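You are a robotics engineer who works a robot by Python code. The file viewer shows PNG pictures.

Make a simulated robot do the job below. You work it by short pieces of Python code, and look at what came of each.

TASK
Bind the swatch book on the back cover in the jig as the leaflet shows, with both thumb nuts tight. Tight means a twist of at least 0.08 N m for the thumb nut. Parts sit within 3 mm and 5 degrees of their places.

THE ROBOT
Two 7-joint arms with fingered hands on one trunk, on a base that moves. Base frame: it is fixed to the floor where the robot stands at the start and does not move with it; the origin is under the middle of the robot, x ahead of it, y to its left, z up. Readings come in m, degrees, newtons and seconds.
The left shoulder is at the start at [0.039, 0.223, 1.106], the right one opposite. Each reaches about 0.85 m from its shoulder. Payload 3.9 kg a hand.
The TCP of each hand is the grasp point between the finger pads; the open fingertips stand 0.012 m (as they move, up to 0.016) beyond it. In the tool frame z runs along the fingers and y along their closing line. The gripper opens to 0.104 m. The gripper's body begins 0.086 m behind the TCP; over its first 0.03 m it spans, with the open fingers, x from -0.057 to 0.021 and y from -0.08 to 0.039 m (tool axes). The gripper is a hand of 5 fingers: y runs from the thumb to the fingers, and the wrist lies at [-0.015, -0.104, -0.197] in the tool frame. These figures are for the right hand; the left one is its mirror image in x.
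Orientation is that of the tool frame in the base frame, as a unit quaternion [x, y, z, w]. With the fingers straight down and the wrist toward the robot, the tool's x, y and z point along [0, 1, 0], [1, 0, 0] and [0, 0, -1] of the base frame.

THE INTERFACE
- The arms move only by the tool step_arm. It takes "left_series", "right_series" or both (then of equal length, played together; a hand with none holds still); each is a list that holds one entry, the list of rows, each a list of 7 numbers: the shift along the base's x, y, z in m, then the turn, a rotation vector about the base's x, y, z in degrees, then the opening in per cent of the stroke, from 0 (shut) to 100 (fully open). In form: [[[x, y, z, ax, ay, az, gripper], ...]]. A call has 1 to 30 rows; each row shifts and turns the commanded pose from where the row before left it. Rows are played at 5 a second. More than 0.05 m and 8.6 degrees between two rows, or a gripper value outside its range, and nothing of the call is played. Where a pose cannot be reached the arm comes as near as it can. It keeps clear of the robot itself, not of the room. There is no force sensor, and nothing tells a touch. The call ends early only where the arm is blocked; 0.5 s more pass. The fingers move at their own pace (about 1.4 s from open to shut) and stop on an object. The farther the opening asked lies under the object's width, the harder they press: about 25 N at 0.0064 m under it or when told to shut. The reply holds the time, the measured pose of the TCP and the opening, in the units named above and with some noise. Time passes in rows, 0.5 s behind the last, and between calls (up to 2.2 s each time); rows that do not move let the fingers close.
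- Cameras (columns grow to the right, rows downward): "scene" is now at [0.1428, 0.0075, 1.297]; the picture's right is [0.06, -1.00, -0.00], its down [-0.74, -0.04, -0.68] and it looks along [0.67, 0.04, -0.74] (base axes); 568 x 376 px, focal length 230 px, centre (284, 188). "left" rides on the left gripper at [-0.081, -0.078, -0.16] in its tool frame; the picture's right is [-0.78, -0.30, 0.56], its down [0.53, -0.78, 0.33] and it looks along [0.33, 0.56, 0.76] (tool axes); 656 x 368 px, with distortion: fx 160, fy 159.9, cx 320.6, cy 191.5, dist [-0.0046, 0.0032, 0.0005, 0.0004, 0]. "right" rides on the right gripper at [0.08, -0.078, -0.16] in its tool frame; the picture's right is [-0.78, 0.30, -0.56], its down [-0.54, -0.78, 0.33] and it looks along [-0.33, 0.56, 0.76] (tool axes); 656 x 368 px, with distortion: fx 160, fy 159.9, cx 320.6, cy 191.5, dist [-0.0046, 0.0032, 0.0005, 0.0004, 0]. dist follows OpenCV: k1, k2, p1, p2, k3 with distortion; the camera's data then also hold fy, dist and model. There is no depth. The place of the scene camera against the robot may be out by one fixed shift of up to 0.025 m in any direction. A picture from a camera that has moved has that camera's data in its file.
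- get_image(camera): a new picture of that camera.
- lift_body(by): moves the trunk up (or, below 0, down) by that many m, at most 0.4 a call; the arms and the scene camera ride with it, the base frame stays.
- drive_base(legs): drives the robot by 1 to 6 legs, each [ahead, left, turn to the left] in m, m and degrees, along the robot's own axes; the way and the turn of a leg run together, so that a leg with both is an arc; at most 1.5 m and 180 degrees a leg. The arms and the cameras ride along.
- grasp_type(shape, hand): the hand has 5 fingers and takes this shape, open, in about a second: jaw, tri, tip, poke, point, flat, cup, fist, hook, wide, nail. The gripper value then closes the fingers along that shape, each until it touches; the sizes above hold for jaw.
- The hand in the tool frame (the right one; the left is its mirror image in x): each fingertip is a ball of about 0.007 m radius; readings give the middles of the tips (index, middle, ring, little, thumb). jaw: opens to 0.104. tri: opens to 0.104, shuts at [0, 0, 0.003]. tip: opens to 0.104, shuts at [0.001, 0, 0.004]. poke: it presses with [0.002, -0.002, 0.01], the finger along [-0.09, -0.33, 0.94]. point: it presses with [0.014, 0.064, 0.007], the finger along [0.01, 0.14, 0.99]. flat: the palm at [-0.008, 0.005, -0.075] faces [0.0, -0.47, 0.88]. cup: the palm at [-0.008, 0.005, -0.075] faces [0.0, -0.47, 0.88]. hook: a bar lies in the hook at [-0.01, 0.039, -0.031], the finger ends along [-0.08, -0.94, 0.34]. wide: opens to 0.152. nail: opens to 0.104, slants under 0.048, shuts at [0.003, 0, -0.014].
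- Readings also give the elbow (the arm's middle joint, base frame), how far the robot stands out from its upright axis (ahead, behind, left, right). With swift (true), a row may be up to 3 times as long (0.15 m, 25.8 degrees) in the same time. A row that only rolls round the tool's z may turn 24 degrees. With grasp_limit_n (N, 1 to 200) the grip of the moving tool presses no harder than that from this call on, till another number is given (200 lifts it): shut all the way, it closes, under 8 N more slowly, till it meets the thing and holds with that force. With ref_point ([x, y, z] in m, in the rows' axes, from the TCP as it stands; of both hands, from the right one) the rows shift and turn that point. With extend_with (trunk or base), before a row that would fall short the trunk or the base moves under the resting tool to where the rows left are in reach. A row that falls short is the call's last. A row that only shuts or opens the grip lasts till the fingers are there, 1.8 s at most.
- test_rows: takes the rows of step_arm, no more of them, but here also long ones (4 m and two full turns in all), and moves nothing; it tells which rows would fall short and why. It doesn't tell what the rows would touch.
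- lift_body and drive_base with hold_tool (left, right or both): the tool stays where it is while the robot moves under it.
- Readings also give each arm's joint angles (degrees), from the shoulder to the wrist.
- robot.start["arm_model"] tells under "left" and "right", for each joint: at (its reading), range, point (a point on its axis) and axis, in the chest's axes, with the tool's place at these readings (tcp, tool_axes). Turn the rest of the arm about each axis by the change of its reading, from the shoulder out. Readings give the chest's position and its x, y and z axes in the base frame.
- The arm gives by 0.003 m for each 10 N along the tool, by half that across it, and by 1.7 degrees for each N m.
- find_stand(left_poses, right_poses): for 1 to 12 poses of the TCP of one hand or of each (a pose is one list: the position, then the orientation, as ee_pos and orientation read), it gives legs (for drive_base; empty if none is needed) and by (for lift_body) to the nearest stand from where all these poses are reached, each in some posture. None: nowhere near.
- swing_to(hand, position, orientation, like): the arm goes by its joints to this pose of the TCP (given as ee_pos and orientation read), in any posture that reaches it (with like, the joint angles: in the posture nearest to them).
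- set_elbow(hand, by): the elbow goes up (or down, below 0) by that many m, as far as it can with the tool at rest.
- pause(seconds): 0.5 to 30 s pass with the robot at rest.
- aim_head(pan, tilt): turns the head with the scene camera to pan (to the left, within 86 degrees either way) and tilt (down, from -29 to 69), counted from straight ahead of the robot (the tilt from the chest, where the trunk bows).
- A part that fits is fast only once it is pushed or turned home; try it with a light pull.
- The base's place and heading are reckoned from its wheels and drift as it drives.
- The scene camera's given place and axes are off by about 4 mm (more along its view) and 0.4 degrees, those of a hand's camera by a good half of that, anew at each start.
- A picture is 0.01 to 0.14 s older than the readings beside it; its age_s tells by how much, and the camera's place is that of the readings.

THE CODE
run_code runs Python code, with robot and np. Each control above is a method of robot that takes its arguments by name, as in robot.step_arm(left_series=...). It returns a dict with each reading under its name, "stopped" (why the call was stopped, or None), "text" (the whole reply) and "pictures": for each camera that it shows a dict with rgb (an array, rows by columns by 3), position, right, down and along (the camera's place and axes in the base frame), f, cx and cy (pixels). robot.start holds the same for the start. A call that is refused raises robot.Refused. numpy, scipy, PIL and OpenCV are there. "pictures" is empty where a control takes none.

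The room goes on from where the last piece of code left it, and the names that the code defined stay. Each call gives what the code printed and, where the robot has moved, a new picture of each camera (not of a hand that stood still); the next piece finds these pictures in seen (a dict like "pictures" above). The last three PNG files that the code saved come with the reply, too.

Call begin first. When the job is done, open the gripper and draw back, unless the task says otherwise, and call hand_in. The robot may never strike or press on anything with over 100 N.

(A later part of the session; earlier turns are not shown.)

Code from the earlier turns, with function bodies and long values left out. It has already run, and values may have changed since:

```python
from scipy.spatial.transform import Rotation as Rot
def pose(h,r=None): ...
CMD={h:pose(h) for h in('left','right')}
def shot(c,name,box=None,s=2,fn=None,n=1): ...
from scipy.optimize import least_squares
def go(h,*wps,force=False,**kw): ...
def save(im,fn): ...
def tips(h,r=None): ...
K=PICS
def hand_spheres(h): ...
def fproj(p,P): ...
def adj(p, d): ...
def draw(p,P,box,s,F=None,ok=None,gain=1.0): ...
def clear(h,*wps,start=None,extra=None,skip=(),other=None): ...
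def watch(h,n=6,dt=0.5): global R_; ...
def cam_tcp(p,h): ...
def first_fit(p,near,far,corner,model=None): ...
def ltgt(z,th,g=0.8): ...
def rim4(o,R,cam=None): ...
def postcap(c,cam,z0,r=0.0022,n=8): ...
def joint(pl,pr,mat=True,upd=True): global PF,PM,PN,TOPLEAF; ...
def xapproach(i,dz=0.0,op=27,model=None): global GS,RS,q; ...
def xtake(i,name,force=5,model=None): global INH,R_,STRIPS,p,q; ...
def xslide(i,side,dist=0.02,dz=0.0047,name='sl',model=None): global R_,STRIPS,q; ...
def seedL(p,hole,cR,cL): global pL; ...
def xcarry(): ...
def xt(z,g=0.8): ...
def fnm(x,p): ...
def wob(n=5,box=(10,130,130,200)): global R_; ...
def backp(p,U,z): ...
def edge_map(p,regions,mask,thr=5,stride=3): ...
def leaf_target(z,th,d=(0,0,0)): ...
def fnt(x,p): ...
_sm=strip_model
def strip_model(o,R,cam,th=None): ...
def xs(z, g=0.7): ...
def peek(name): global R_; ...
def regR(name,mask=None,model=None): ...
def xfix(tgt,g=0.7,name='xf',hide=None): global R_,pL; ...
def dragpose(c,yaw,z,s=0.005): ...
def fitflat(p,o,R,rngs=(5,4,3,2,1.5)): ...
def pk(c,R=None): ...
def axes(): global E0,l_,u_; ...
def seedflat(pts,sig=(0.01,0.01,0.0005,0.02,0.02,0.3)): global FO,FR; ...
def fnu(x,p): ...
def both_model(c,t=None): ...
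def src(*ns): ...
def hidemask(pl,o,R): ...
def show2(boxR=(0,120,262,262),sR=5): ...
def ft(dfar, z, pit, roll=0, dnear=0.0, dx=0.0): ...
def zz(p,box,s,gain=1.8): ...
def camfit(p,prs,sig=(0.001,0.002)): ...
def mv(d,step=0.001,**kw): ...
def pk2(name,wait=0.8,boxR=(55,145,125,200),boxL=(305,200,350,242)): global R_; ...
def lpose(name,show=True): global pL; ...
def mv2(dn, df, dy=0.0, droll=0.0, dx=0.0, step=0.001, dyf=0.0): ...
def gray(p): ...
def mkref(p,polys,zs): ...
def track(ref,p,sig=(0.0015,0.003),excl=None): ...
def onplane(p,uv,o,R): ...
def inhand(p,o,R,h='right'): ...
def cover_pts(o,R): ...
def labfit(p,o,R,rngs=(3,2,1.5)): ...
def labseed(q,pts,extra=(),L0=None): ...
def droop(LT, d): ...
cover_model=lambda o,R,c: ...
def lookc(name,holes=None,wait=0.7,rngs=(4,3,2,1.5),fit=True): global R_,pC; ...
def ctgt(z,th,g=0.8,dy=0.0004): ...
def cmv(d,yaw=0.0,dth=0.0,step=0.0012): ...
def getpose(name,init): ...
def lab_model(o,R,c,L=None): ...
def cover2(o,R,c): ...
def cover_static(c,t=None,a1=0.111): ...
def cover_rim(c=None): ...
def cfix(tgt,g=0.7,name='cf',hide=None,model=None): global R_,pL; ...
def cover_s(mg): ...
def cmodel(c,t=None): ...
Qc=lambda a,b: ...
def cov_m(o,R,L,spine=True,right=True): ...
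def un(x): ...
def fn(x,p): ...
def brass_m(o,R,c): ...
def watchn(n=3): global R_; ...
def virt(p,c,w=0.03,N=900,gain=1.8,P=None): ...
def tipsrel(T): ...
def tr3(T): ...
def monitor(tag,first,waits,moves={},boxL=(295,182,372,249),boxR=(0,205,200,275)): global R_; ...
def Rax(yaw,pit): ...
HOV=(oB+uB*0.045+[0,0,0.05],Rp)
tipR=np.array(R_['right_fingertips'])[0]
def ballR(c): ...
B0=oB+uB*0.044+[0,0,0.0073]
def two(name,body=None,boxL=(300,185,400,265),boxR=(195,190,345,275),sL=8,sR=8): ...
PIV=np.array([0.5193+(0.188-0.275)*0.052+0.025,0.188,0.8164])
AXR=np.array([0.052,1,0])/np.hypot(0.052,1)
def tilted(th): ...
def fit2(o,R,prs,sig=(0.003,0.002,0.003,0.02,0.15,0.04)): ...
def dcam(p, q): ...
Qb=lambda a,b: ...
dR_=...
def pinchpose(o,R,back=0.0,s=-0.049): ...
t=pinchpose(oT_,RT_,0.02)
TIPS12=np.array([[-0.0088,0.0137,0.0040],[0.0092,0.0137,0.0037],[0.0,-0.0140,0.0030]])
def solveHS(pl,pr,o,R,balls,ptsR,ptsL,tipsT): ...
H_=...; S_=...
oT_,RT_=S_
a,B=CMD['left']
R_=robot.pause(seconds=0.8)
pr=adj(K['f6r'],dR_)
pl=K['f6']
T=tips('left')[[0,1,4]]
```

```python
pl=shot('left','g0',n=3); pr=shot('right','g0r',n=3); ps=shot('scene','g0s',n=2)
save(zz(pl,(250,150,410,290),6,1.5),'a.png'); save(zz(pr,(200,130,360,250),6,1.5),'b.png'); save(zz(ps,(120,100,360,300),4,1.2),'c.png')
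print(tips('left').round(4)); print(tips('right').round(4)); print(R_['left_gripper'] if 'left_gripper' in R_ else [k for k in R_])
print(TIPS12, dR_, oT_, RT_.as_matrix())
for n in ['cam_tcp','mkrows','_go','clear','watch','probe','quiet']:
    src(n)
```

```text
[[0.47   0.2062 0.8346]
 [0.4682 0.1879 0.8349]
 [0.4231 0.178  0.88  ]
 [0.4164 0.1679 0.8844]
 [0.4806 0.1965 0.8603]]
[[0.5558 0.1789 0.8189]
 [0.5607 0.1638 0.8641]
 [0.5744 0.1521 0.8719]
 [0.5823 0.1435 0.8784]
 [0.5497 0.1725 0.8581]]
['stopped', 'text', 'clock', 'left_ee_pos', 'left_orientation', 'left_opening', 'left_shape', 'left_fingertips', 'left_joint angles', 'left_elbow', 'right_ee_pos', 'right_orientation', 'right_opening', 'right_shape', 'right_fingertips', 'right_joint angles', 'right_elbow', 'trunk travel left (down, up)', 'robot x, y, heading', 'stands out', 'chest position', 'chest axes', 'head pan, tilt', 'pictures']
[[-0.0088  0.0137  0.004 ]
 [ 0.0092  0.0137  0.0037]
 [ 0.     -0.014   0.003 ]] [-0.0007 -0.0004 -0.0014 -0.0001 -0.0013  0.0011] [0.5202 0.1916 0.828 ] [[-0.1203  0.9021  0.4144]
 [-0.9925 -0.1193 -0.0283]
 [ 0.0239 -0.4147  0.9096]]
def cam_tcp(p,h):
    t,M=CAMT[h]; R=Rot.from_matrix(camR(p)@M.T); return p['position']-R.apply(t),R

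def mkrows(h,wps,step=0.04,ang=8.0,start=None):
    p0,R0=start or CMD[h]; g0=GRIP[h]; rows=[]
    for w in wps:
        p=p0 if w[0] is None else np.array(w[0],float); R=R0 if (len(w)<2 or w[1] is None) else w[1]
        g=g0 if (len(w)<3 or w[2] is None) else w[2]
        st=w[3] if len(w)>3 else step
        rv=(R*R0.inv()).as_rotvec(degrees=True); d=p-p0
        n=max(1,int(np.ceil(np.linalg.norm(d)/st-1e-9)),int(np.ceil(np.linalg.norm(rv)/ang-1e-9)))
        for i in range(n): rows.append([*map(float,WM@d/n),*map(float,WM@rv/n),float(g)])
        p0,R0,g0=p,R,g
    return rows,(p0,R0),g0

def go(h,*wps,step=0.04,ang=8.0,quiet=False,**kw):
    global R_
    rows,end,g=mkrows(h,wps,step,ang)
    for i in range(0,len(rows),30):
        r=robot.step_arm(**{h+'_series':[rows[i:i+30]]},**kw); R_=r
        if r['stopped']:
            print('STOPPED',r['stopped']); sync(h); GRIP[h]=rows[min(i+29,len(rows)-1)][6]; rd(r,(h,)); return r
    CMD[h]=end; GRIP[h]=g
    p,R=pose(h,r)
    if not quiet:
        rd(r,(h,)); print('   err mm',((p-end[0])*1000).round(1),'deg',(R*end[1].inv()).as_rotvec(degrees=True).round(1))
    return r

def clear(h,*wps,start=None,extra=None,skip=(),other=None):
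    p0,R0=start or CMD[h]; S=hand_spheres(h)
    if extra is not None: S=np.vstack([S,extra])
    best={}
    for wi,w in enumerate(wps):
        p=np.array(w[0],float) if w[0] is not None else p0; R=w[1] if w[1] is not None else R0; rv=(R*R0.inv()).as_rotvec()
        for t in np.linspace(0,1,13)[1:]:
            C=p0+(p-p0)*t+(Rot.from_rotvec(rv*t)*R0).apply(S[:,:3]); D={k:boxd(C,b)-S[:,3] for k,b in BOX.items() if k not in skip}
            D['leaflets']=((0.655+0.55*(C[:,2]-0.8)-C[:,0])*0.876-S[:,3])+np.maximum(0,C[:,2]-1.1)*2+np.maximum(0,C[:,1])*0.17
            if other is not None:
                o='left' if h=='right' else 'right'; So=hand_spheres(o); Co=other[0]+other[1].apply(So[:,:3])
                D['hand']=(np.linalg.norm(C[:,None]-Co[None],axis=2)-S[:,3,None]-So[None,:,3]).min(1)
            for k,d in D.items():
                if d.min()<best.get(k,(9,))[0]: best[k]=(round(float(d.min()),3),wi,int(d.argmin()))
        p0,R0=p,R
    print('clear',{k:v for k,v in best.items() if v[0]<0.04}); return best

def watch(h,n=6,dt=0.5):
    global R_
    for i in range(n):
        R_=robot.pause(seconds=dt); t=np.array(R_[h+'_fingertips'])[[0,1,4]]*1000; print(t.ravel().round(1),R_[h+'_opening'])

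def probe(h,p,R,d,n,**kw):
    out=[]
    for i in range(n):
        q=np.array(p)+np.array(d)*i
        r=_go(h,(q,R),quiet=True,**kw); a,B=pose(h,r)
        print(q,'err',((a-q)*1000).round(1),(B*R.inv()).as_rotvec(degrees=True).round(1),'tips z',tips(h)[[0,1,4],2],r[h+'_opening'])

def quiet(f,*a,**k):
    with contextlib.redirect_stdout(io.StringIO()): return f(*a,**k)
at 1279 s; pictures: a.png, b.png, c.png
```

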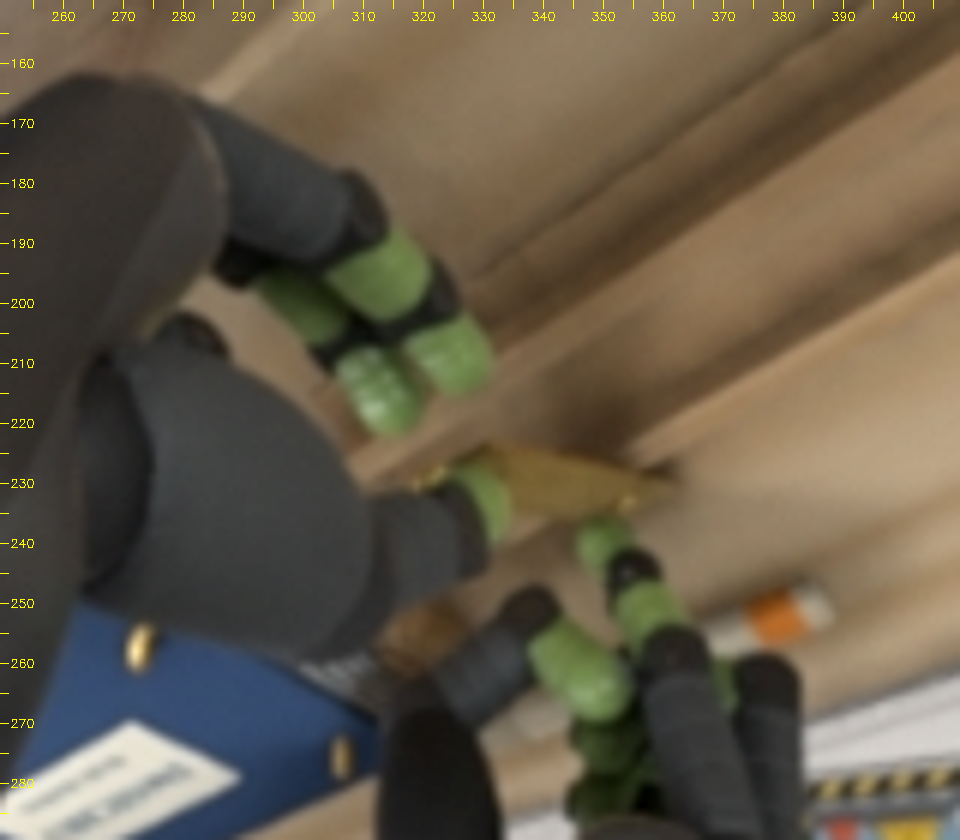

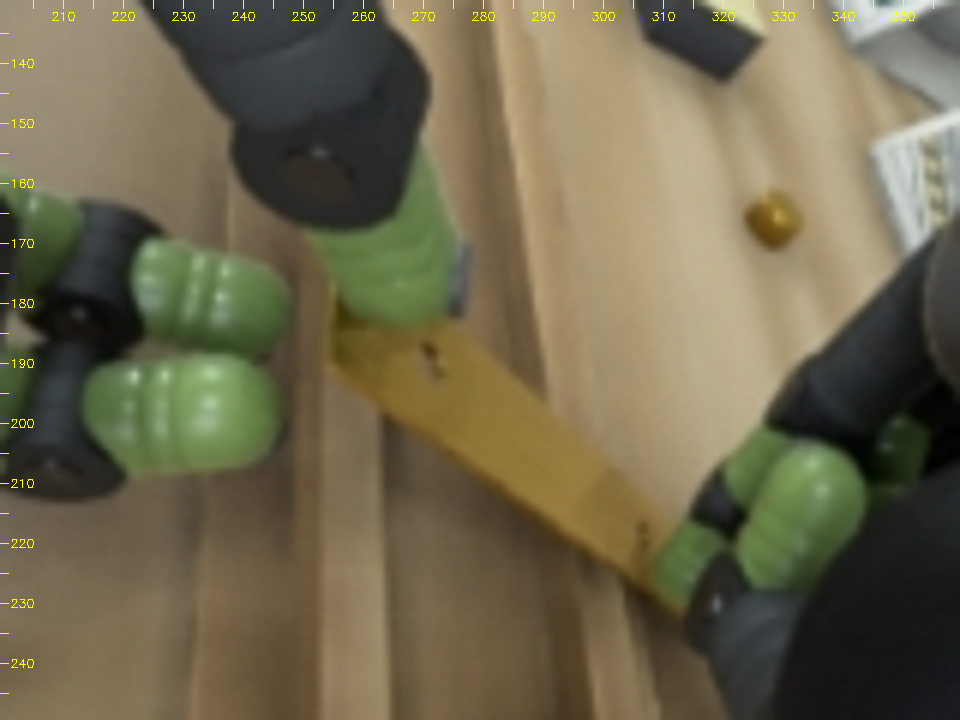

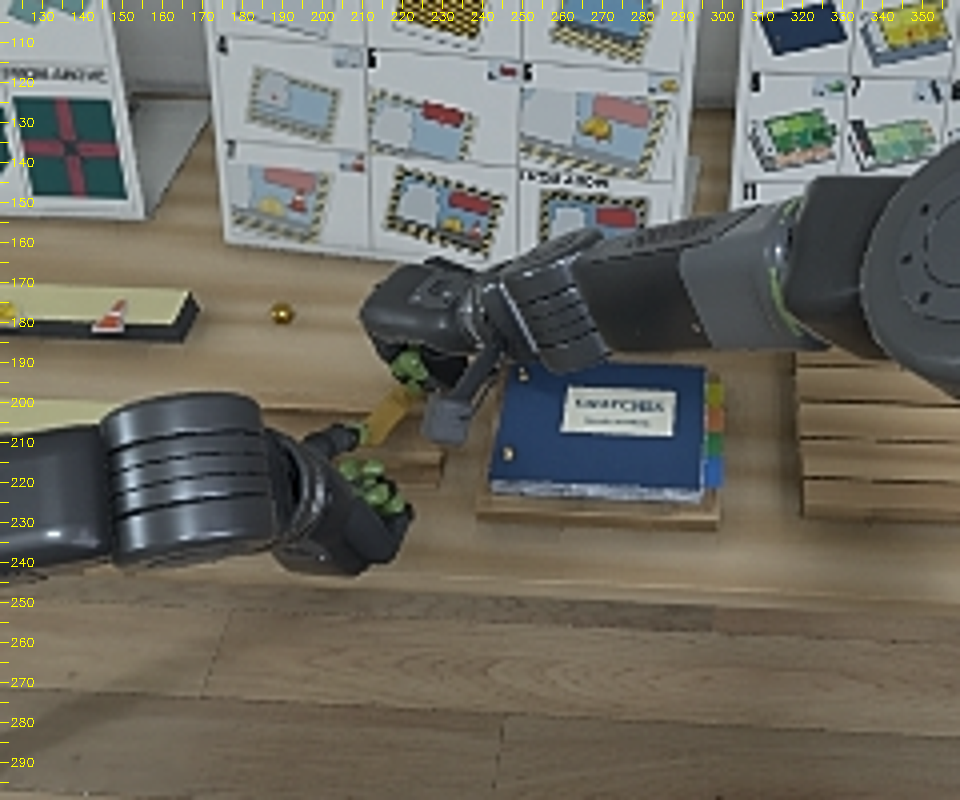

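```python
pr2=adj(pr,dR_)
save(zz(pl,(305,205,375,250),14,1.7),'a.png'); save(zz(pr,(235,165,325,240),11,1.7),'b.png')
prs=[(pr2,[0.012,-0.055,0],(255.3,190.0)),(pr2,[0,-0.035,0],(271.5,189.8)),(pr2,[0,0.035,0],(306.8,218.8)),
     (pl,[-0.012,-0.055,0],(331,223.5)),(pl,[-0.012,0.055,0],(362,230.3))]
o1,R1=fit2(oT_,RT_,prs,sig=(0.004,0.004,0.004,0.04,0.15,0.06))
print(o1+R1.apply([0,0.055,-0.0015]), R1.inv().apply(tips('left')[[0,1,4]]-o1).round(4), R1.inv().apply(tips('right')[0]-o1).round(4))
print(fproj(pr2,tips('left')[[0,1,4]]), fproj(pl,tips('left')[[0,1,4]]), fproj(pl,tips('right')[[0,4]]))
print(PIV,AXR,B0,HOV)
```

```text
res [ 0.1 -0.7  0.   0.9 -1.1  0.2 -0.2 -0.   0.9  1. ]
centre [0.5227 0.1906 0.8278] pitch 29.3 yaw -6.0 roll 1.9 near end [0.475  0.1956 0.8547]
[0.5697 0.1856 0.7995] [[-0.0108 -0.0505 -0.0202]
 [ 0.0076 -0.0505 -0.0205]
 [-0.0012 -0.053   0.0076]] [0.0086 0.0341 0.0086]
[[239.5345 180.1162]
 [237.2298 198.0254]
 [265.9297 173.6355]] [[325.7544 209.8724]
 [314.4178 216.9597]
 [326.9042 234.0251]] [[349.7935 240.6207]
 [348.0215 263.7637]]
[0.5398 0.188  0.8164] [0.0519 0.9987 0.    ] [0.5603 0.1859 0.8252] (array([0.5613, 0.1857, 0.8679]), Rotation.from_matrix(array([[-0.8829,  0.449 ,  0.1373],
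                            [ 0.4695,  0.8444,  0.2581],
                            [ 0.    ,  0.2924, -0.9563]])))
at 1279 s; pictures: a.png, b.png
```

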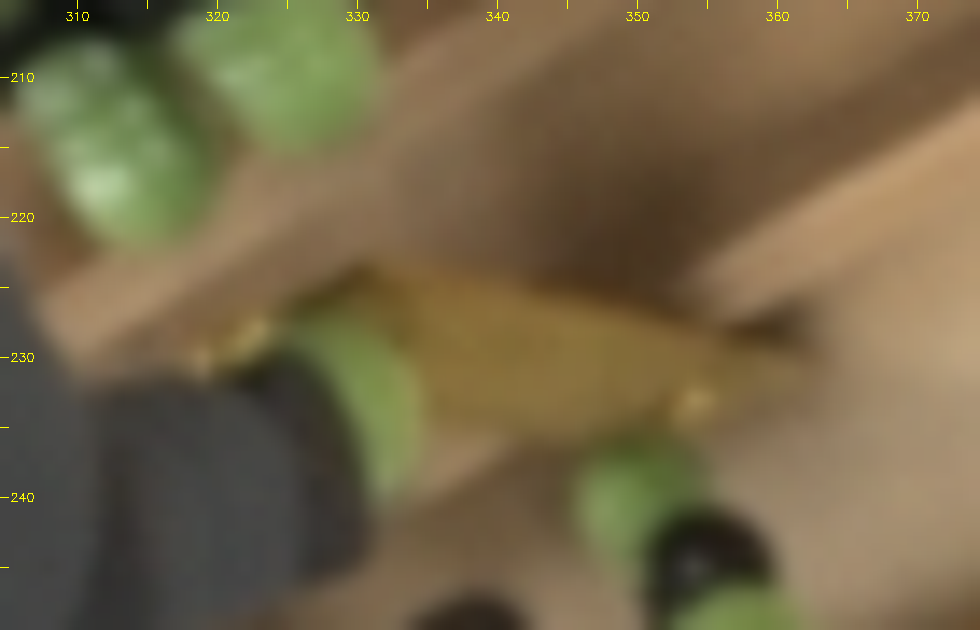

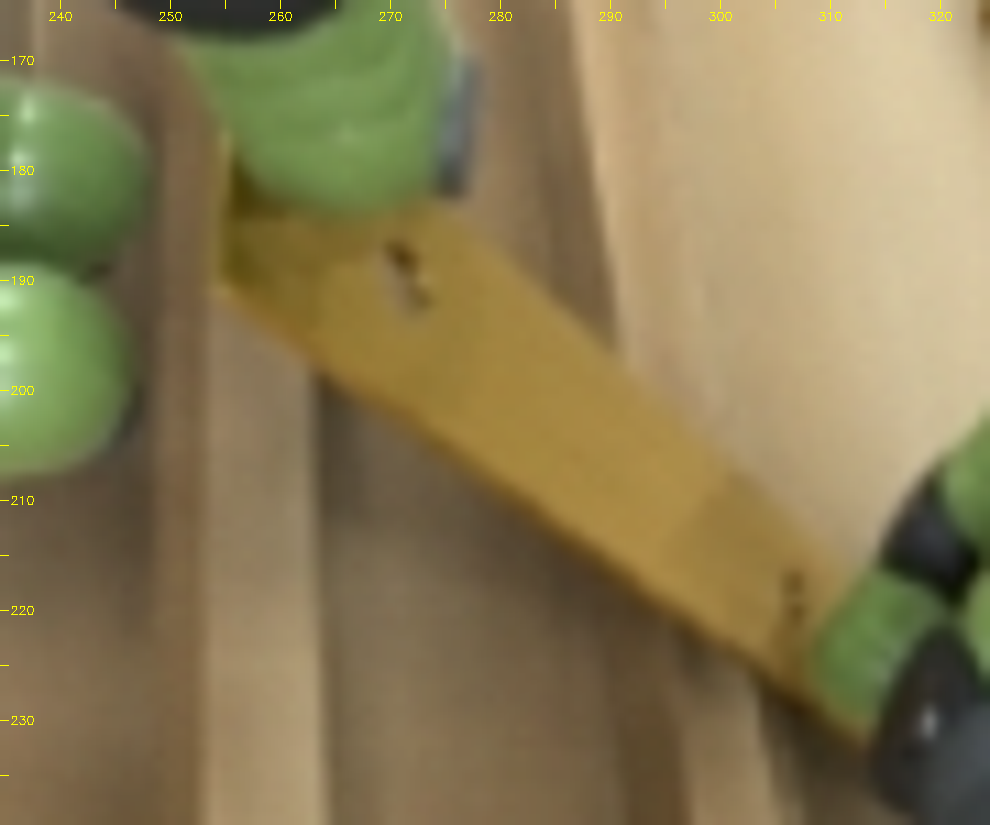

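```python
R_=robot.pause(seconds=0.5)
for h in ('left','right'):
    p,R=pose(h); print(h,p,CMD[h][0],(R*CMD[h][1].inv()).as_rotvec(degrees=True).round(1),np.round(R_[h+'_joint angles'],0),R_[h+'_opening'],R_[h+'_elbow'])
    print(np.array(R_[h+'_fingertips']))
print(tipR, ballR(B0+[0.0028,0.0003,-0.008])[0])
print(R_['chest position'],R_['chest axes'],R_['robot x, y, heading'])
for k in ['f6','f5','f4','f3']:
    if k in K: print(k,K[k]['pose']['right'][0],K[k]['pose']['left'][0])
```

```text
left [0.4716 0.1974 0.8489] [0.4729 0.1951 0.8491] [-0.   0.7  0.2] [  68.   54.  -94.  119.   39.  -65. -108.] 0.0135 [0.1249, 0.3752, 1.106]
[[-0.0089  0.0138  0.0038]
 [ 0.0095  0.0139  0.0039]
 [ 0.025  -0.0077 -0.0549]
 [ 0.0358 -0.009  -0.0618]
 [ 0.0003 -0.0142  0.0033]]
right [0.5627 0.1834 0.8204] [0.5642 0.1831 0.8197] [-0.4 -0.7 -0.3] [  87.  -12. -138.   50. -141.   -6. -103.] 0.0003 [0.483, -0.1436, 1.1548]
[[ 0.004  -0.0074 -0.0007]
 [-0.0081 -0.0047 -0.047 ]
 [-0.0258 -0.0062 -0.0554]
 [-0.0369 -0.008  -0.0626]
 [ 0.0058 -0.0041 -0.0408]]
[0.0024 0.0014 0.003 ] [0.5642 0.1831 0.8197]
[0.101, -0.1501, 1.1907] [[0.9177, 0.3962, -0.0296], [-0.3964, 0.9181, -0.0018], [0.0265, 0.0134, 0.9996]] [0.1222, -0.1449, 23.3]
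f6 [0.5627 0.1834 0.8204] [0.4716 0.1974 0.8489]
f5 [0.563  0.184  0.8193] [0.4525 0.2014 0.8582]
f4 [0.5629 0.184  0.8193] [0.4152 0.2102 0.8836]
f3 [0.5629 0.183  0.8266] [0.4152 0.2101 0.8836]
at 1280 s; pictures: scene
```

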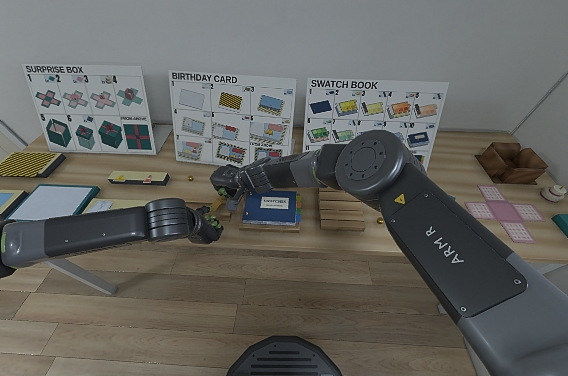

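```python
P1=pinchpose(o1,R1,0.003,s=-0.0485); P2=pinchpose(o1,R1,0.0,s=-0.0485)
print(P1[0],P2[0],CMD['left'][0],(P2[1]*CMD['left'][1].inv()).as_rotvec(degrees=True))
clear('left',P1,P2,other=pose('right'))
go('left',(P1[0],P1[1],12,0.003),step=0.003,ang=2); R_=robot.pause(seconds=0.8)
pl=shot('left','g1',n=2); pr=shot('right','g1r',n=2)
save(zz(pl,(295,195,375,255),12,1.7),'a.png'); save(zz(pr,(225,155,325,240),10,1.7),'b.png')
print(R1.inv().apply(tips('left')[[0,1,4]]-o1).round(4), R1.inv().apply(tips('right')[0]-o1).round(4), pose('left')[0]-CMD['left'][0])
```

```text
[0.4746 0.1956 0.8541] [0.4772 0.1953 0.8526] [0.4729 0.1951 0.8491] [-0.0991  4.6763  0.9499]
clear {'table': (0.018, 0, 1), 'strips': (0.005, 0, 1), 'hand': (0.007, 1, 5)}
left [0.4746 0.1983 0.8547] y [-0.495  0.01  -0.869] z [ 0.865 -0.091 -0.494] op 0.0134 tri [70.7, 53.1, -93.9, 117.3, 47.4, -66.2, -110.6]
   err mm [-0.   2.7  0.6] deg [-0.1  0.3  0.1]
[[-0.0115 -0.0518 -0.0142]
 [ 0.0069 -0.0517 -0.0142]
 [-0.0025 -0.0522  0.0138]] [0.0058 0.0353 0.009 ] [-0.      0.0027  0.0005]
at 1282 s; pictures: scene, left, a.png, b.png
```

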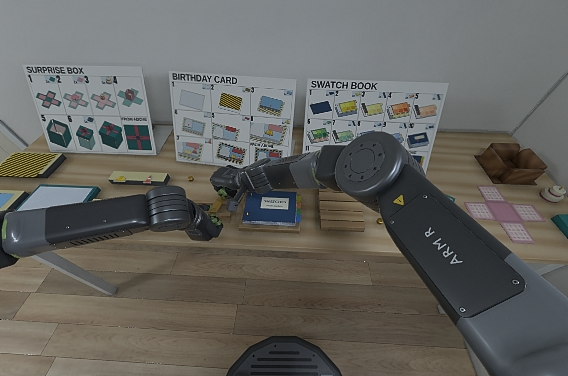

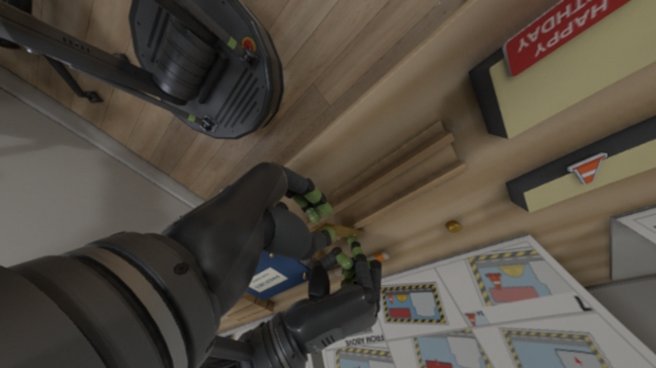

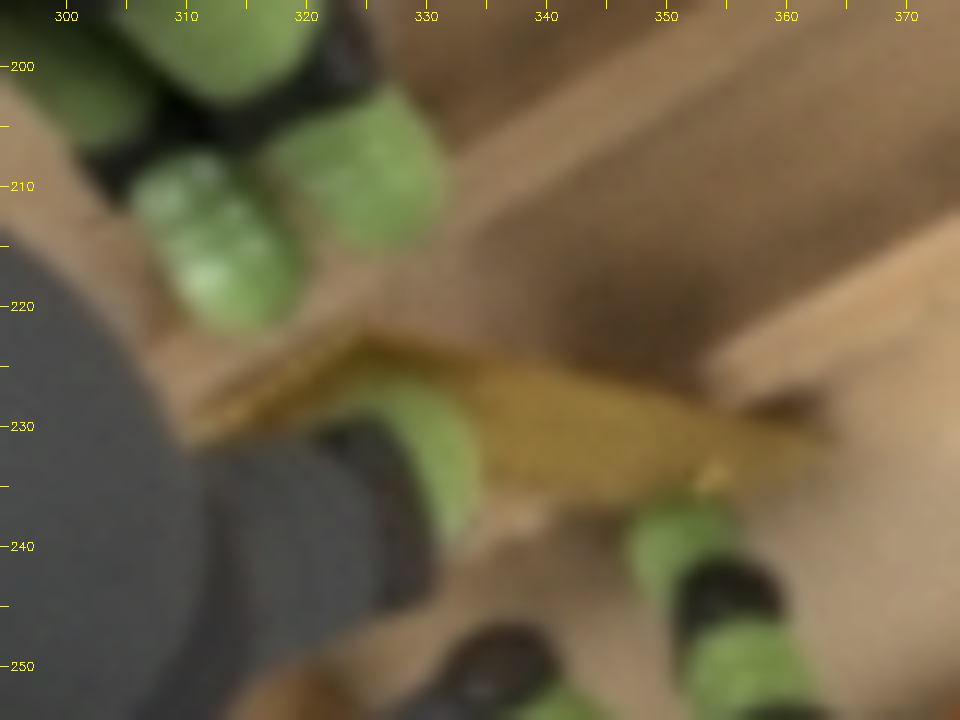

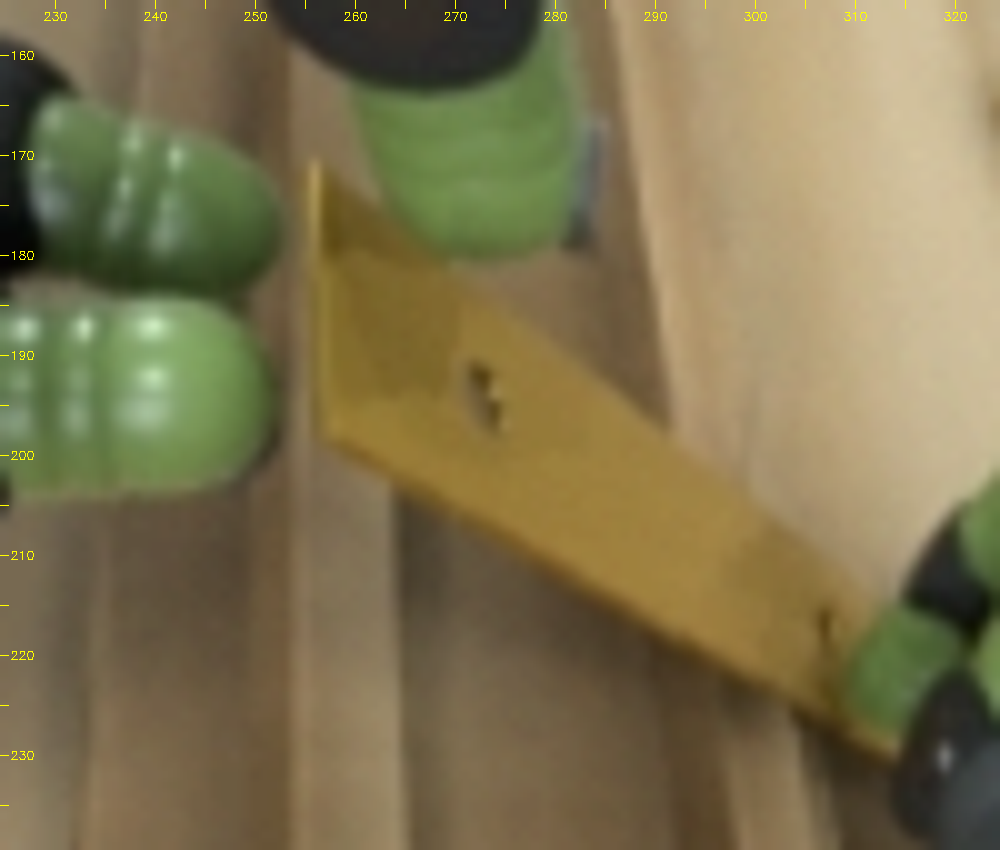

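```python
pr2=adj(pr,dR_)
prs=[(pr2,[0.012,-0.055,0],(257,198)),(pr2,[-0.012,-0.055,0],(256.5,170.7)),(pr2,[0,-0.035,0],(272.7,193.8)),(pr2,[0,0.035,0],(307,218)),
     (pl,[-0.012,-0.055,0],(325,222.3)),(pl,[0.012,-0.055,0],(310,231.7)),(pl,[-0.012,0.055,0],(364,231.3))]
o2,R2=fit2(o1,R1,prs,sig=(0.004,0.004,0.004,0.04,0.15,0.1))
print(R2.inv().apply(tips('left')[[0,1,4]]-o2).round(4), R2.inv().apply(tips('right')[0]-o2).round(4))
print(fproj(pr2,tips('left')[[0,1,4]]))
for h in ('left','right'):
    p,R=pose(h); print(h,(p-CMD[h][0]).round(4),(R*CMD[h][1].inv()).as_rotvec(degrees=True).round(1),np.array(R_[h+'_fingertips'])[0])
print(R_['chest position'],R_['chest axes'],R_['robot x, y, heading'])
save(zz(pr,(0,0,656,368),2,1.3),'a.png')
```

```text
res [ 0.9 -0.9 -0.1 -0.5  0.6  1.3 -0.1 -0.1 -1.2 -0.7 -0.2 -1.2  0.   0.1]
centre [0.5214 0.1894 0.8293] pitch 29.8 yaw -0.2 roll -1.4 near end [0.4737 0.1895 0.8567]
[[-0.0171 -0.0486 -0.0155]
 [ 0.0013 -0.0501 -0.0153]
 [-0.0085 -0.05    0.0126]] [0.0075 0.0364 0.0087]
[[245.5311 177.0104]
 [244.2199 195.0348]
 [275.0639 171.1458]]
left [-0.      0.0027  0.0005] [-0.1  0.2  0.2] [-0.0089  0.0138  0.0038]
right [-0.0025  0.0001  0.0001] [-0.4 -0.7 -0.3] [ 0.0031 -0.0038  0.0001]
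[0.1023, -0.1515, 1.1929] [[0.9177, 0.3962, -0.0287], [-0.3964, 0.9181, -0.0018], [0.0256, 0.0131, 0.9996]] [0.1222, -0.1449, 23.3]
at 1282 s; pictures: a.png
```

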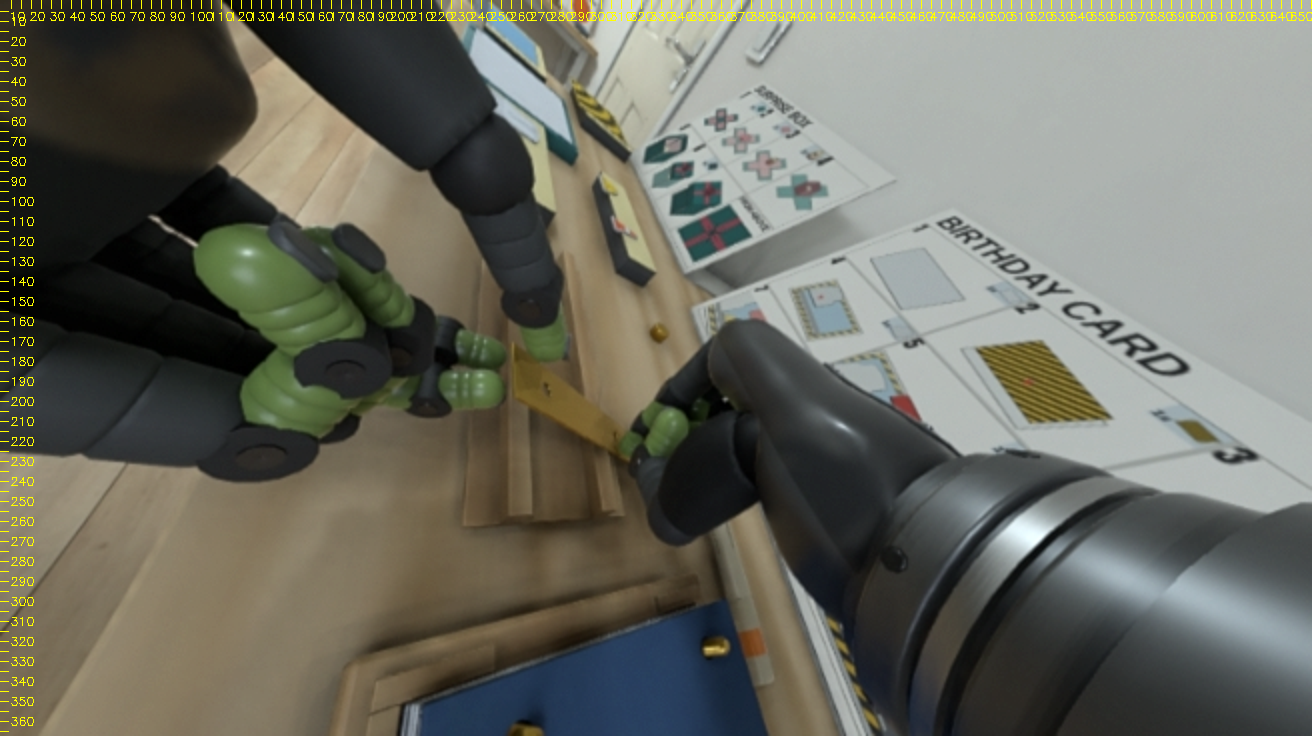

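```python
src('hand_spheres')
def hh(Pl,Pr):
    Sl=hand_spheres('left'); Sr=hand_spheres('right'); A=Pl[0]+Pl[1].apply(Sl[:,:3]); B=Pr[0]+Pr[1].apply(Sr[:,:3])
    D=np.linalg.norm(A[:,None]-B[None],axis=2)-Sl[:,3,None]-Sr[None,:,3]; idx=np.dstack(np.unravel_index(np.argsort(D.ravel())[:4],D.shape))[0]
    return [(int(i),int(j),round(float(D[i,j]),4)) for i,j in idx]
print(hh(pose('left'),pose('right')))
print('cam',pr['position'],'in left tool',pose('left')[1].inv().apply(pr['position']-pose('left')[0]))
def pinch2(o,R,yaw,s,x=0,back=0):
    p,Rg=pinchpose(o,R,0,s); n=R.apply([0,0,1]); c=o+R.apply([x,s,-0.00075]); D=Rot.from_rotvec(n*np.radians(yaw)); Rg=D*Rg
    return c-Rg.apply([0,0,0.0035+back]),Rg
for yw in (-6,-10,-14,-18):
    P=pinch2(o2,R2,yw,-0.0485); print(yw,P[0],hh(P,pose('right')),P[1].inv().apply(pr['position']-P[0]),(P[1]*CMD['left'][1].inv()).as_rotvec(degrees=True).round(1))
```

```text
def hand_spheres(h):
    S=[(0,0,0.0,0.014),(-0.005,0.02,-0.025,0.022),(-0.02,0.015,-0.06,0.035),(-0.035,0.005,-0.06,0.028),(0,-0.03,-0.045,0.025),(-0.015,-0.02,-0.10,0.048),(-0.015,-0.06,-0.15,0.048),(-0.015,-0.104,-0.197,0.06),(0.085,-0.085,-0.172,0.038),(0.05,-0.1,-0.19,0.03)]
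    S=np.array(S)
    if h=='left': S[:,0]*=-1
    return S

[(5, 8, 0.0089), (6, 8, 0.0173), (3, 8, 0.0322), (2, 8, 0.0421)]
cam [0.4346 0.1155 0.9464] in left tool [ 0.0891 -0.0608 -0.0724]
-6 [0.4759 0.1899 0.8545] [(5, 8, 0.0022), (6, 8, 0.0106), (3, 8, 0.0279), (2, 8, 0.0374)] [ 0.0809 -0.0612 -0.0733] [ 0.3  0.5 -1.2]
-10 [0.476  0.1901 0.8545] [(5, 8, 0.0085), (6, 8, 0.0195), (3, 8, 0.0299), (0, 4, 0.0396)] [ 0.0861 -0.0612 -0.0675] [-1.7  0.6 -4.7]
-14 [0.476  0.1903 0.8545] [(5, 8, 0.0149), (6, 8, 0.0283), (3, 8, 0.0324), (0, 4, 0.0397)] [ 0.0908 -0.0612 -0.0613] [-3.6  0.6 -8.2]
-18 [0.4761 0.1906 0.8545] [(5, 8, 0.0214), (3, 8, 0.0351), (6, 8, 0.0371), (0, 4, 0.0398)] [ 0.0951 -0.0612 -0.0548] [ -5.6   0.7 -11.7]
at 1282 s; pictures: none, as the robot has not moved
```

```python
P=pinch2(o2,R2,-12,-0.0485); P=(P[0]+[0,-0.001,0],P[1])
go('left',(P[0],P[1],12,0.002),step=0.002,ang=2); R_=robot.pause(seconds=0.8)
pl=shot('left','g2',n=2); pr=shot('right','g2r',n=2)
save(zz(pl,(295,195,375,255),12,1.7),'a.png'); save(zz(pr,(225,155,325,240),10,1.7),'b.png')
print(R2.inv().apply(tips('left')[[0,1,4]]-o2).round(4), R2.inv().apply(tips('right')[0]-o2).round(4), pose('left')[0]-CMD['left'][0])
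pr2=adj(pr,dR_); C4=o2+R2.apply([[0.012,-0.055,0],[-0.012,-0.055,0],[0,-0.035,0],[0,0.035,0],[-0.012,0.055,0]]); print(fproj(pr2,C4).round(1),fproj(pl,C4).round(1))
```

```text
left [0.4752 0.192  0.8546] y [-0.503  0.03  -0.864] z [ 0.842 -0.206 -0.498] op 0.0134 tri [71.2, 55.2, -94.0, 116.5, 51.8, -60.4, -119.7]
   err mm [-0.8  2.7  0.1] deg [0.2 0.4 0.2]
[[-0.0108 -0.0472 -0.0146]
 [ 0.0073 -0.0509 -0.0147]
 [-0.0018 -0.0494  0.0134]] [0.0087 0.0367 0.009 ] [-0.0006  0.0031  0.0004]
[[256.9 197.3]
 [256.  170.2]
 [272.6 194.2]
 [306.6 217.8]
 [311.  213.7]] [[312.3 229.6]
 [325.4 219.6]
 [329.9 226. ]
 [359.8 229.3]
 [372.2 226.5]]
at 1284 s; pictures: scene, left, a.png, b.png
```

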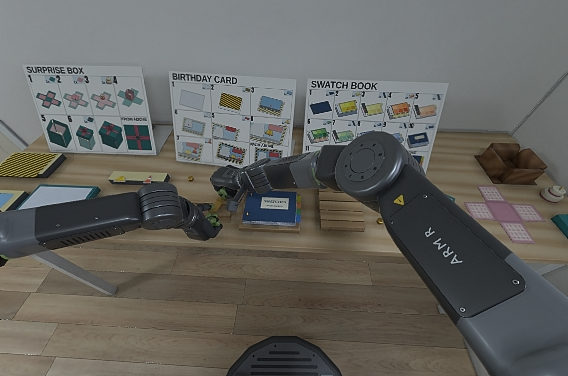

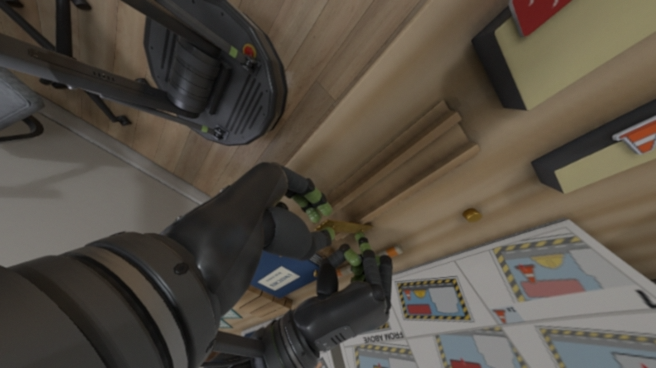

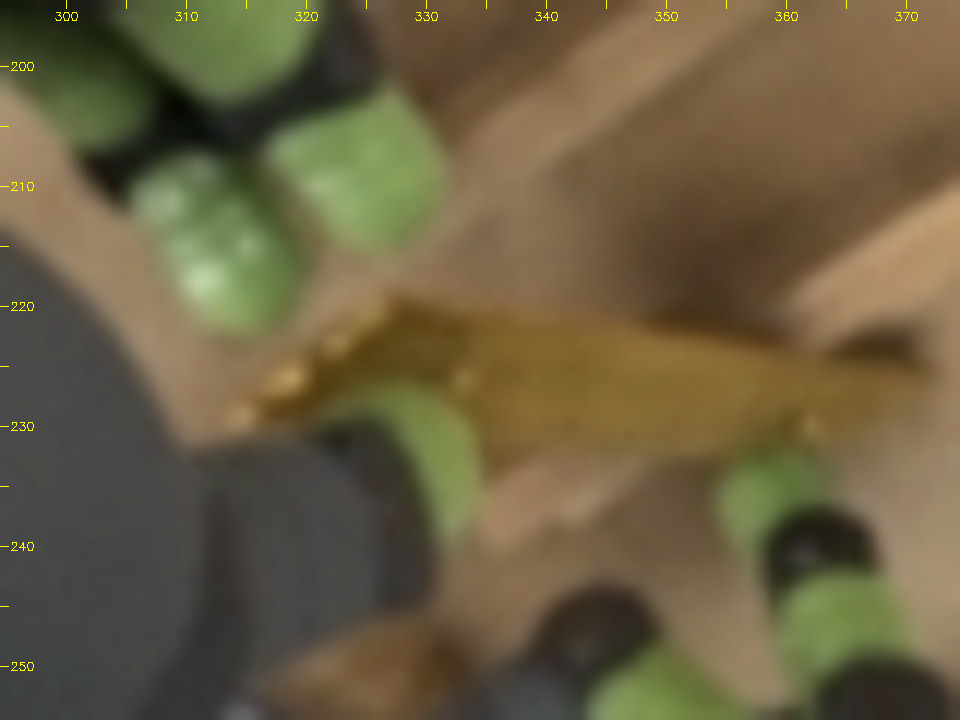

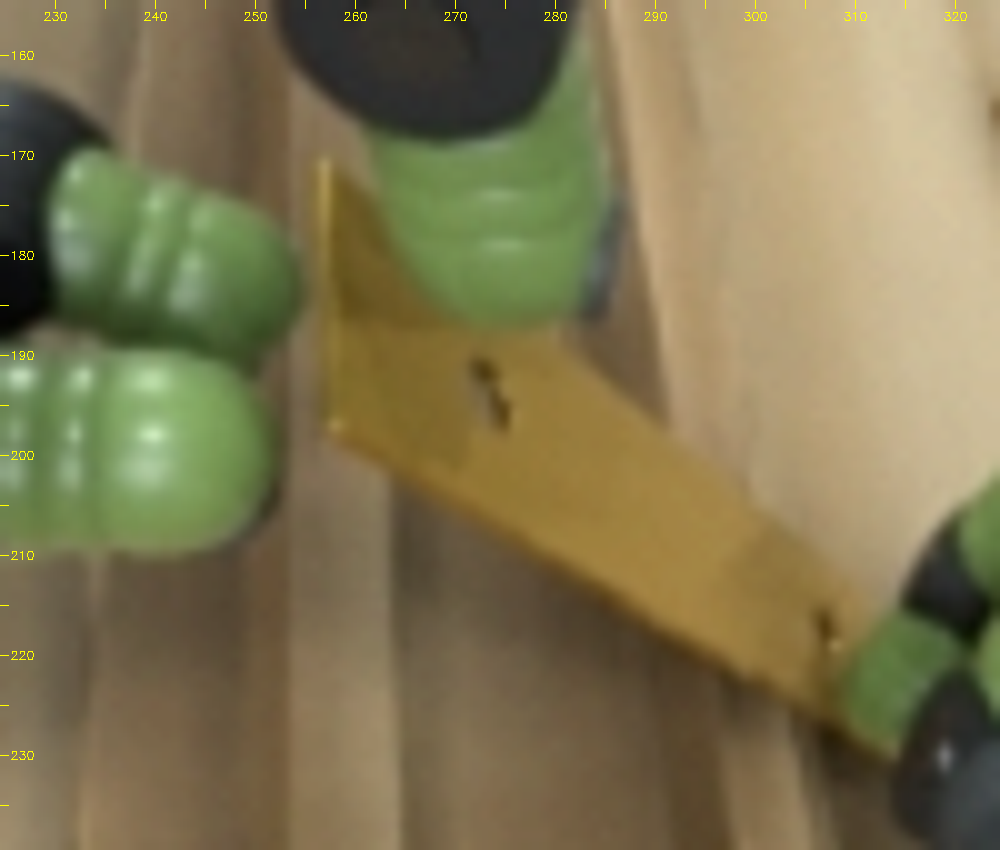

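```python
(a_,B_),(o3,R3)=solveHS(pl,pr2,o2,R2,[(245.3,181),(243,199.5),(274.5,178)],
   [([0.012,-0.055,0],(257.7,197.3)),([-0.012,-0.055,0],(257.2,170.5)),([0,-0.035,0],(273.3,193.8)),([0,0.035,0],(307.2,217.8))],
   [([-0.012,-0.055,0],(327,219.3)),([0.012,-0.055,0],(313.8,229.6)),([-0.012,0.055,0],(372,225.5))],TIPS12)
print(o3,a_-pose('left')[0])
```

```text
res [ 0.5  1.9 -1.5  0.1 -0.3 -1.7  0.9 -0.5  0.1 -0.4  0.2  0.8 -0.9  0.3 -0.8 -0.4 -0.9 -1.   0.8  0.8] [-0.4  0.4 -0.  -0.7  1.9  1.4  0.9  0.4 -0.7 -1.   5.6 -4.3]
tips in strip frame [[-10.8, -49.0, -15.7], [6.8, -52.9, -15.7], [-2.4, -51.9, 12.0]]
[0.5223 0.1897 0.8287] [-0.0013  0.0008 -0.0004]
at 1284 s; pictures: none, as the robot has not moved
```

```python
d=R3.apply([0.0018,0.0045,0.0008])
go('left',(CMD['left'][0]+d,None,12,0.002),step=0.002); R_=robot.pause(seconds=0.8)
pl=shot('left','g3',n=2); pr=shot('right','g3r',n=2)
save(zz(pl,(295,195,375,255),12,1.7),'a.png'); save(zz(pr,(225,155,325,240),10,1.7),'b.png')
print(R3.inv().apply(tips('left')[[0,1,4]]-o3).round(4), R3.inv().apply(tips('right')[0]-o3).round(4), pose('left')[0]-CMD['left'][0])
pr2=adj(pr,dR_); C4=o3+R3.apply([[0.012,-0.055,0],[-0.012,-0.055,0],[0,-0.035,0],[0,0.035,0],[-0.012,0.055,0]]); print(fproj(pr2,C4).round(1),fproj(pl,C4).round(1))
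```

```text
left [0.4801 0.1908 0.853 ] y [-0.502  0.03  -0.865] z [ 0.843 -0.208 -0.496] op 0.0134 tri [71.2, 54.5, -93.9, 115.4, 52.2, -60.3, -120.0]
   err mm [-0.2  3.5  0.1] deg [0.1 0.3 0.1]
[[-0.0086 -0.0433 -0.0142]
 [ 0.0095 -0.0469 -0.0144]
 [ 0.0003 -0.0457  0.0137]] [0.0059 0.0373 0.0091] [-0.0004  0.0033 -0.0001]
[[258.1 197.4]
 [257.2 170.6]
 [273.4 194.5]
 [306.7 218.2]
 [311.  214.2]] [[311.6 227.1]
 [324.8 216.8]
 [329.4 223.5]
 [359.3 227.3]
 [371.7 224.5]]
at 1286 s; pictures: scene, left, a.png, b.png
```

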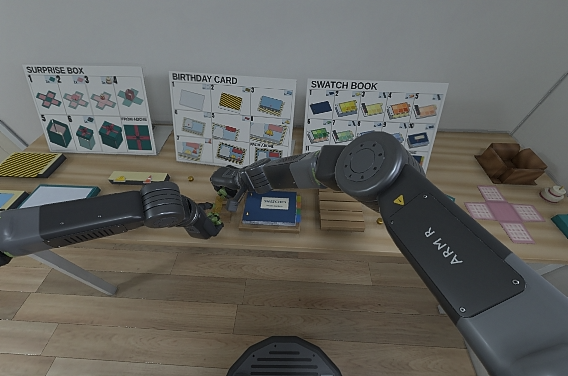

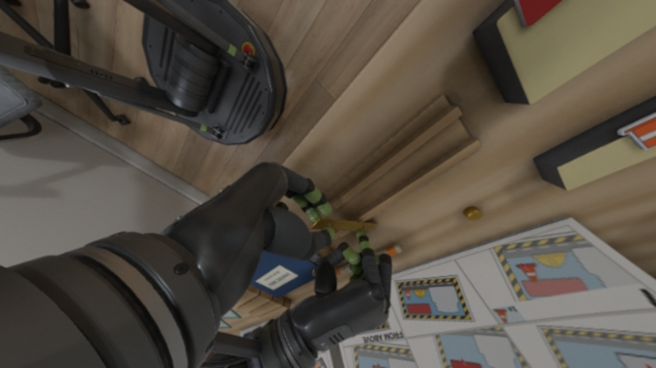

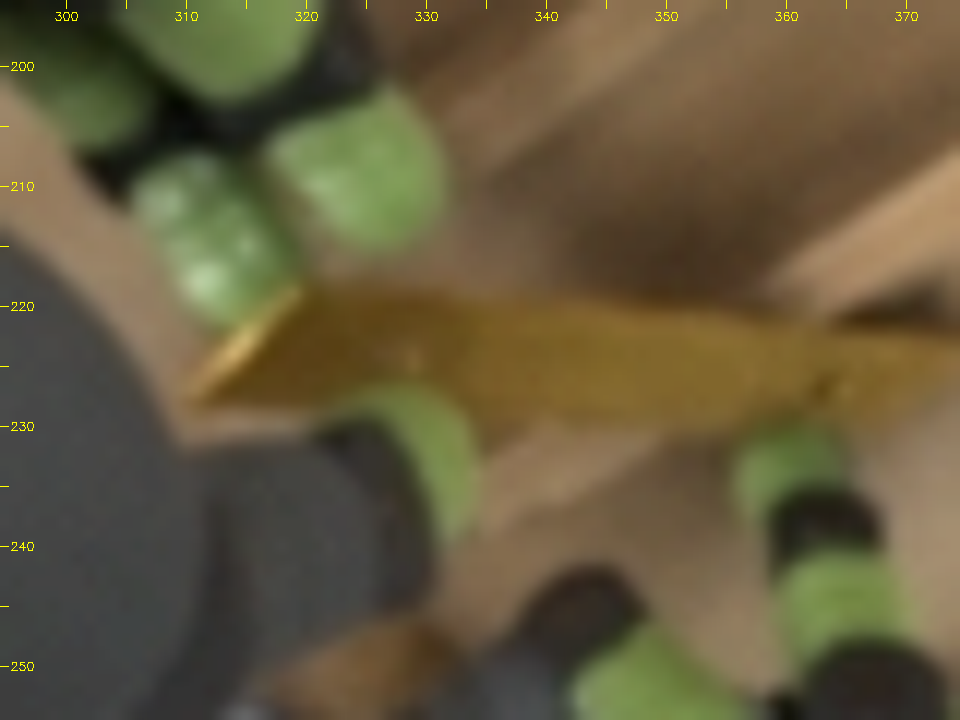

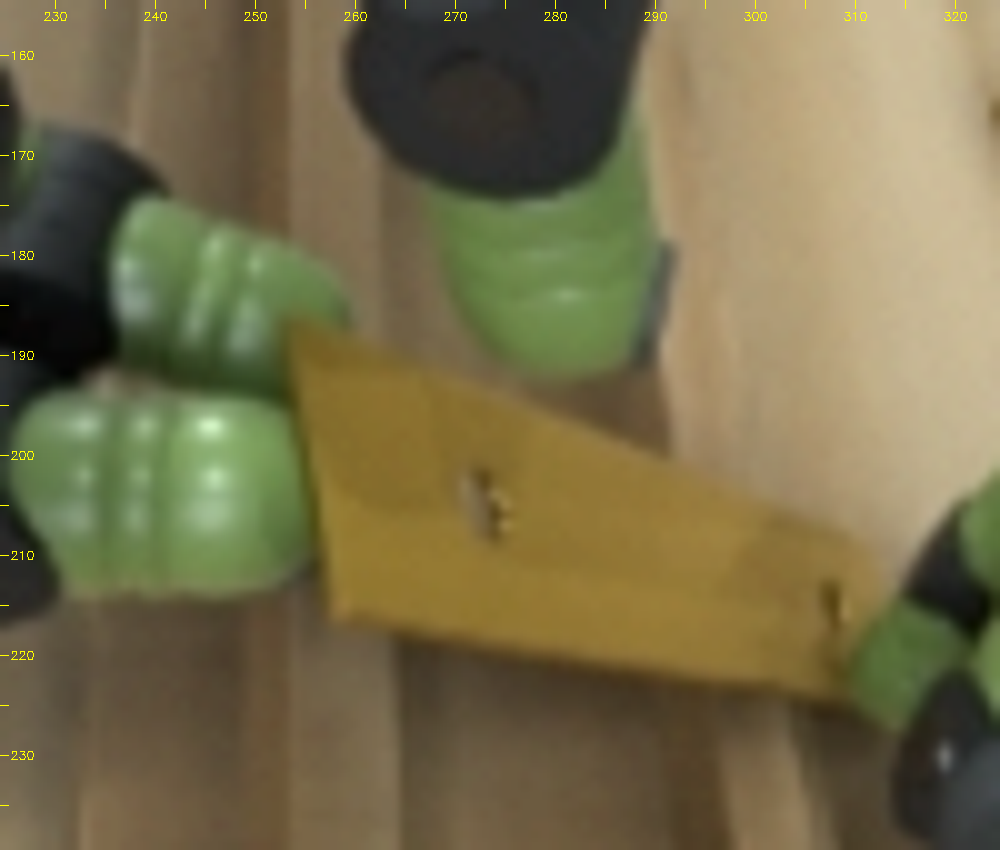

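```python
prs=[(pr2,[0.012,-0.055,0],(258,216.5)),(pr2,[-0.012,-0.055,0],(253.3,186.3)),(pr2,[0,-0.035,0],(272.8,205)),(pr2,[0,0.035,0],(307.8,215.5)),
     (pl,[-0.012,-0.055,0],(319.7,218.3)),(pl,[0.012,-0.055,0],(309.5,228.3))]
o4,R4=fit2(o3,R3,prs,sig=(0.004,0.008,0.004,0.04,0.15,0.2))
print(R4.inv().apply(tips('left')[[0,1,4]]-o4).round(4), R4.inv().apply(tips('right')[0]-o4).round(4))
for h in ('left','right'):
    p,R=pose(h); print(h,(p-CMD[h][0]).round(4),(R*CMD[h][1].inv()).as_rotvec(degrees=True).round(1),np.array(R_[h+'_fingertips'])[0],tips(h)[0])
print(R_['chest position'],R_['chest axes'],R_['robot x, y, heading'])
print(hh(pose('left'),pose('right')))
watch('right',4,0.5)
```

```text
res [ 1.  -0.7  0.4 -0.4  0.2  0.9  0.1  0.1 -1.6 -1.3 -0.7 -0.9]
centre [0.5247 0.1882 0.8256] pitch 25.5 yaw 9.8 roll -4.7 near end [0.4758 0.1798 0.8493]
[[-0.0178 -0.0454 -0.0093]
 [-0.0006 -0.0519 -0.0094]
 [-0.0088 -0.0472  0.0187]] [0.01   0.0332 0.008 ]
left [-0.0004  0.0033 -0.0001] [0.1 0.3 0.1] [-0.0089  0.0138  0.0038] [0.4779 0.199  0.8383]
right [-0.0021  0.0001  0.0003] [-0.4 -0.7 -0.3] [ 0.0028 -0.0019  0.0018] [0.559  0.1833 0.8177]
[0.1022, -0.1514, 1.1929] [[0.9177, 0.3962, -0.0287], [-0.3964, 0.9181, -0.0019], [0.0256, 0.0132, 0.9996]] [0.1222, -0.1449, 23.3]
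[(5, 8, 0.0116), (6, 8, 0.022), (3, 8, 0.0325), (0, 4, 0.0371)]
[  3.2  -5.6   0.8  -8.1  -4.7 -47.    5.8  -4.1 -40.8] 0.0003
[  4.4  -7.2   0.7  -8.1  -4.7 -47.    5.8  -4.1 -40.8] 0.0003
[  4.4  -7.2   0.7  -8.1  -4.7 -47.    5.8  -4.1 -40.8] 0.0003
[  4.1  -6.2   0.1  -8.1  -4.7 -47.    5.8  -4.1 -40.8] 0.0003
at 1288 s; pictures: scene
```

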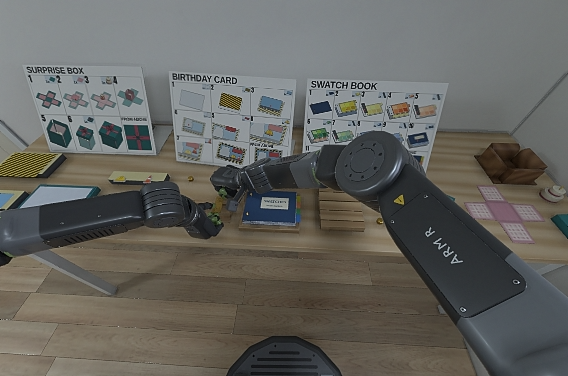

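```python
pl=shot('left','g4',n=1); pr=shot('right','g4r',n=1)
save(zz(pl,(295,195,395,255),10,1.7),'a.png'); save(zz(pr,(215,155,335,260),8,1.7),'b.png')
print(R_['text'][:1500])
```

```text
clock: 1287.9
left_ee_pos: [0.4776, 0.2289, 0.853]
left_orientation: [0.685, -0.528, 0.341, -0.368]
left_opening: 0.0134
left_shape: tri
left_fingertips: [[-0.0089, 0.0138, 0.0038], [0.0095, 0.0139, 0.0039], [0.025, -0.0077, -0.0549], [0.0358, -0.009, -0.0618], [0.0003, -0.0142, 0.0033]]
left_joint angles: [71.2, 54.5, -93.9, 115.4, 52.2, -60.3, -120.0]
left_elbow: [0.1246, 0.3772, 1.118]
right_ee_pos: [0.5578, 0.2548, 0.8206]
right_orientation: [0.041, 0.988, 0.148, 0.012]
right_opening: 0.0003
right_shape: poke
right_fingertips: [[0.0041, -0.0062, 0.0001], [-0.0081, -0.0047, -0.047], [-0.0258, -0.0062, -0.0554], [-0.0369, -0.008, -0.0626], [0.0058, -0.0041, -0.0408]]
right_joint angles: [87.2, -12.3, -137.6, 49.8, -141.4, -6.5, -103.2]
right_elbow: [0.4816, -0.1407, 1.1545]
trunk travel left (down, up): [-0.308, 0.084]
robot x, y, heading: [0.1222, -0.1449, 23.3]
stands out: [0.612, 0.363, 0.546, 0.286]
chest position: [0.102, -0.1519, 1.1929]
chest axes: [[0.9177, 0.3962, -0.0284], [-0.3964, 0.9181, -0.0016], [0.0254, 0.0128, 0.9996]]
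head pan, tilt: [0.0, 48.0]
at 1288 s; pictures: a.png, b.png
```

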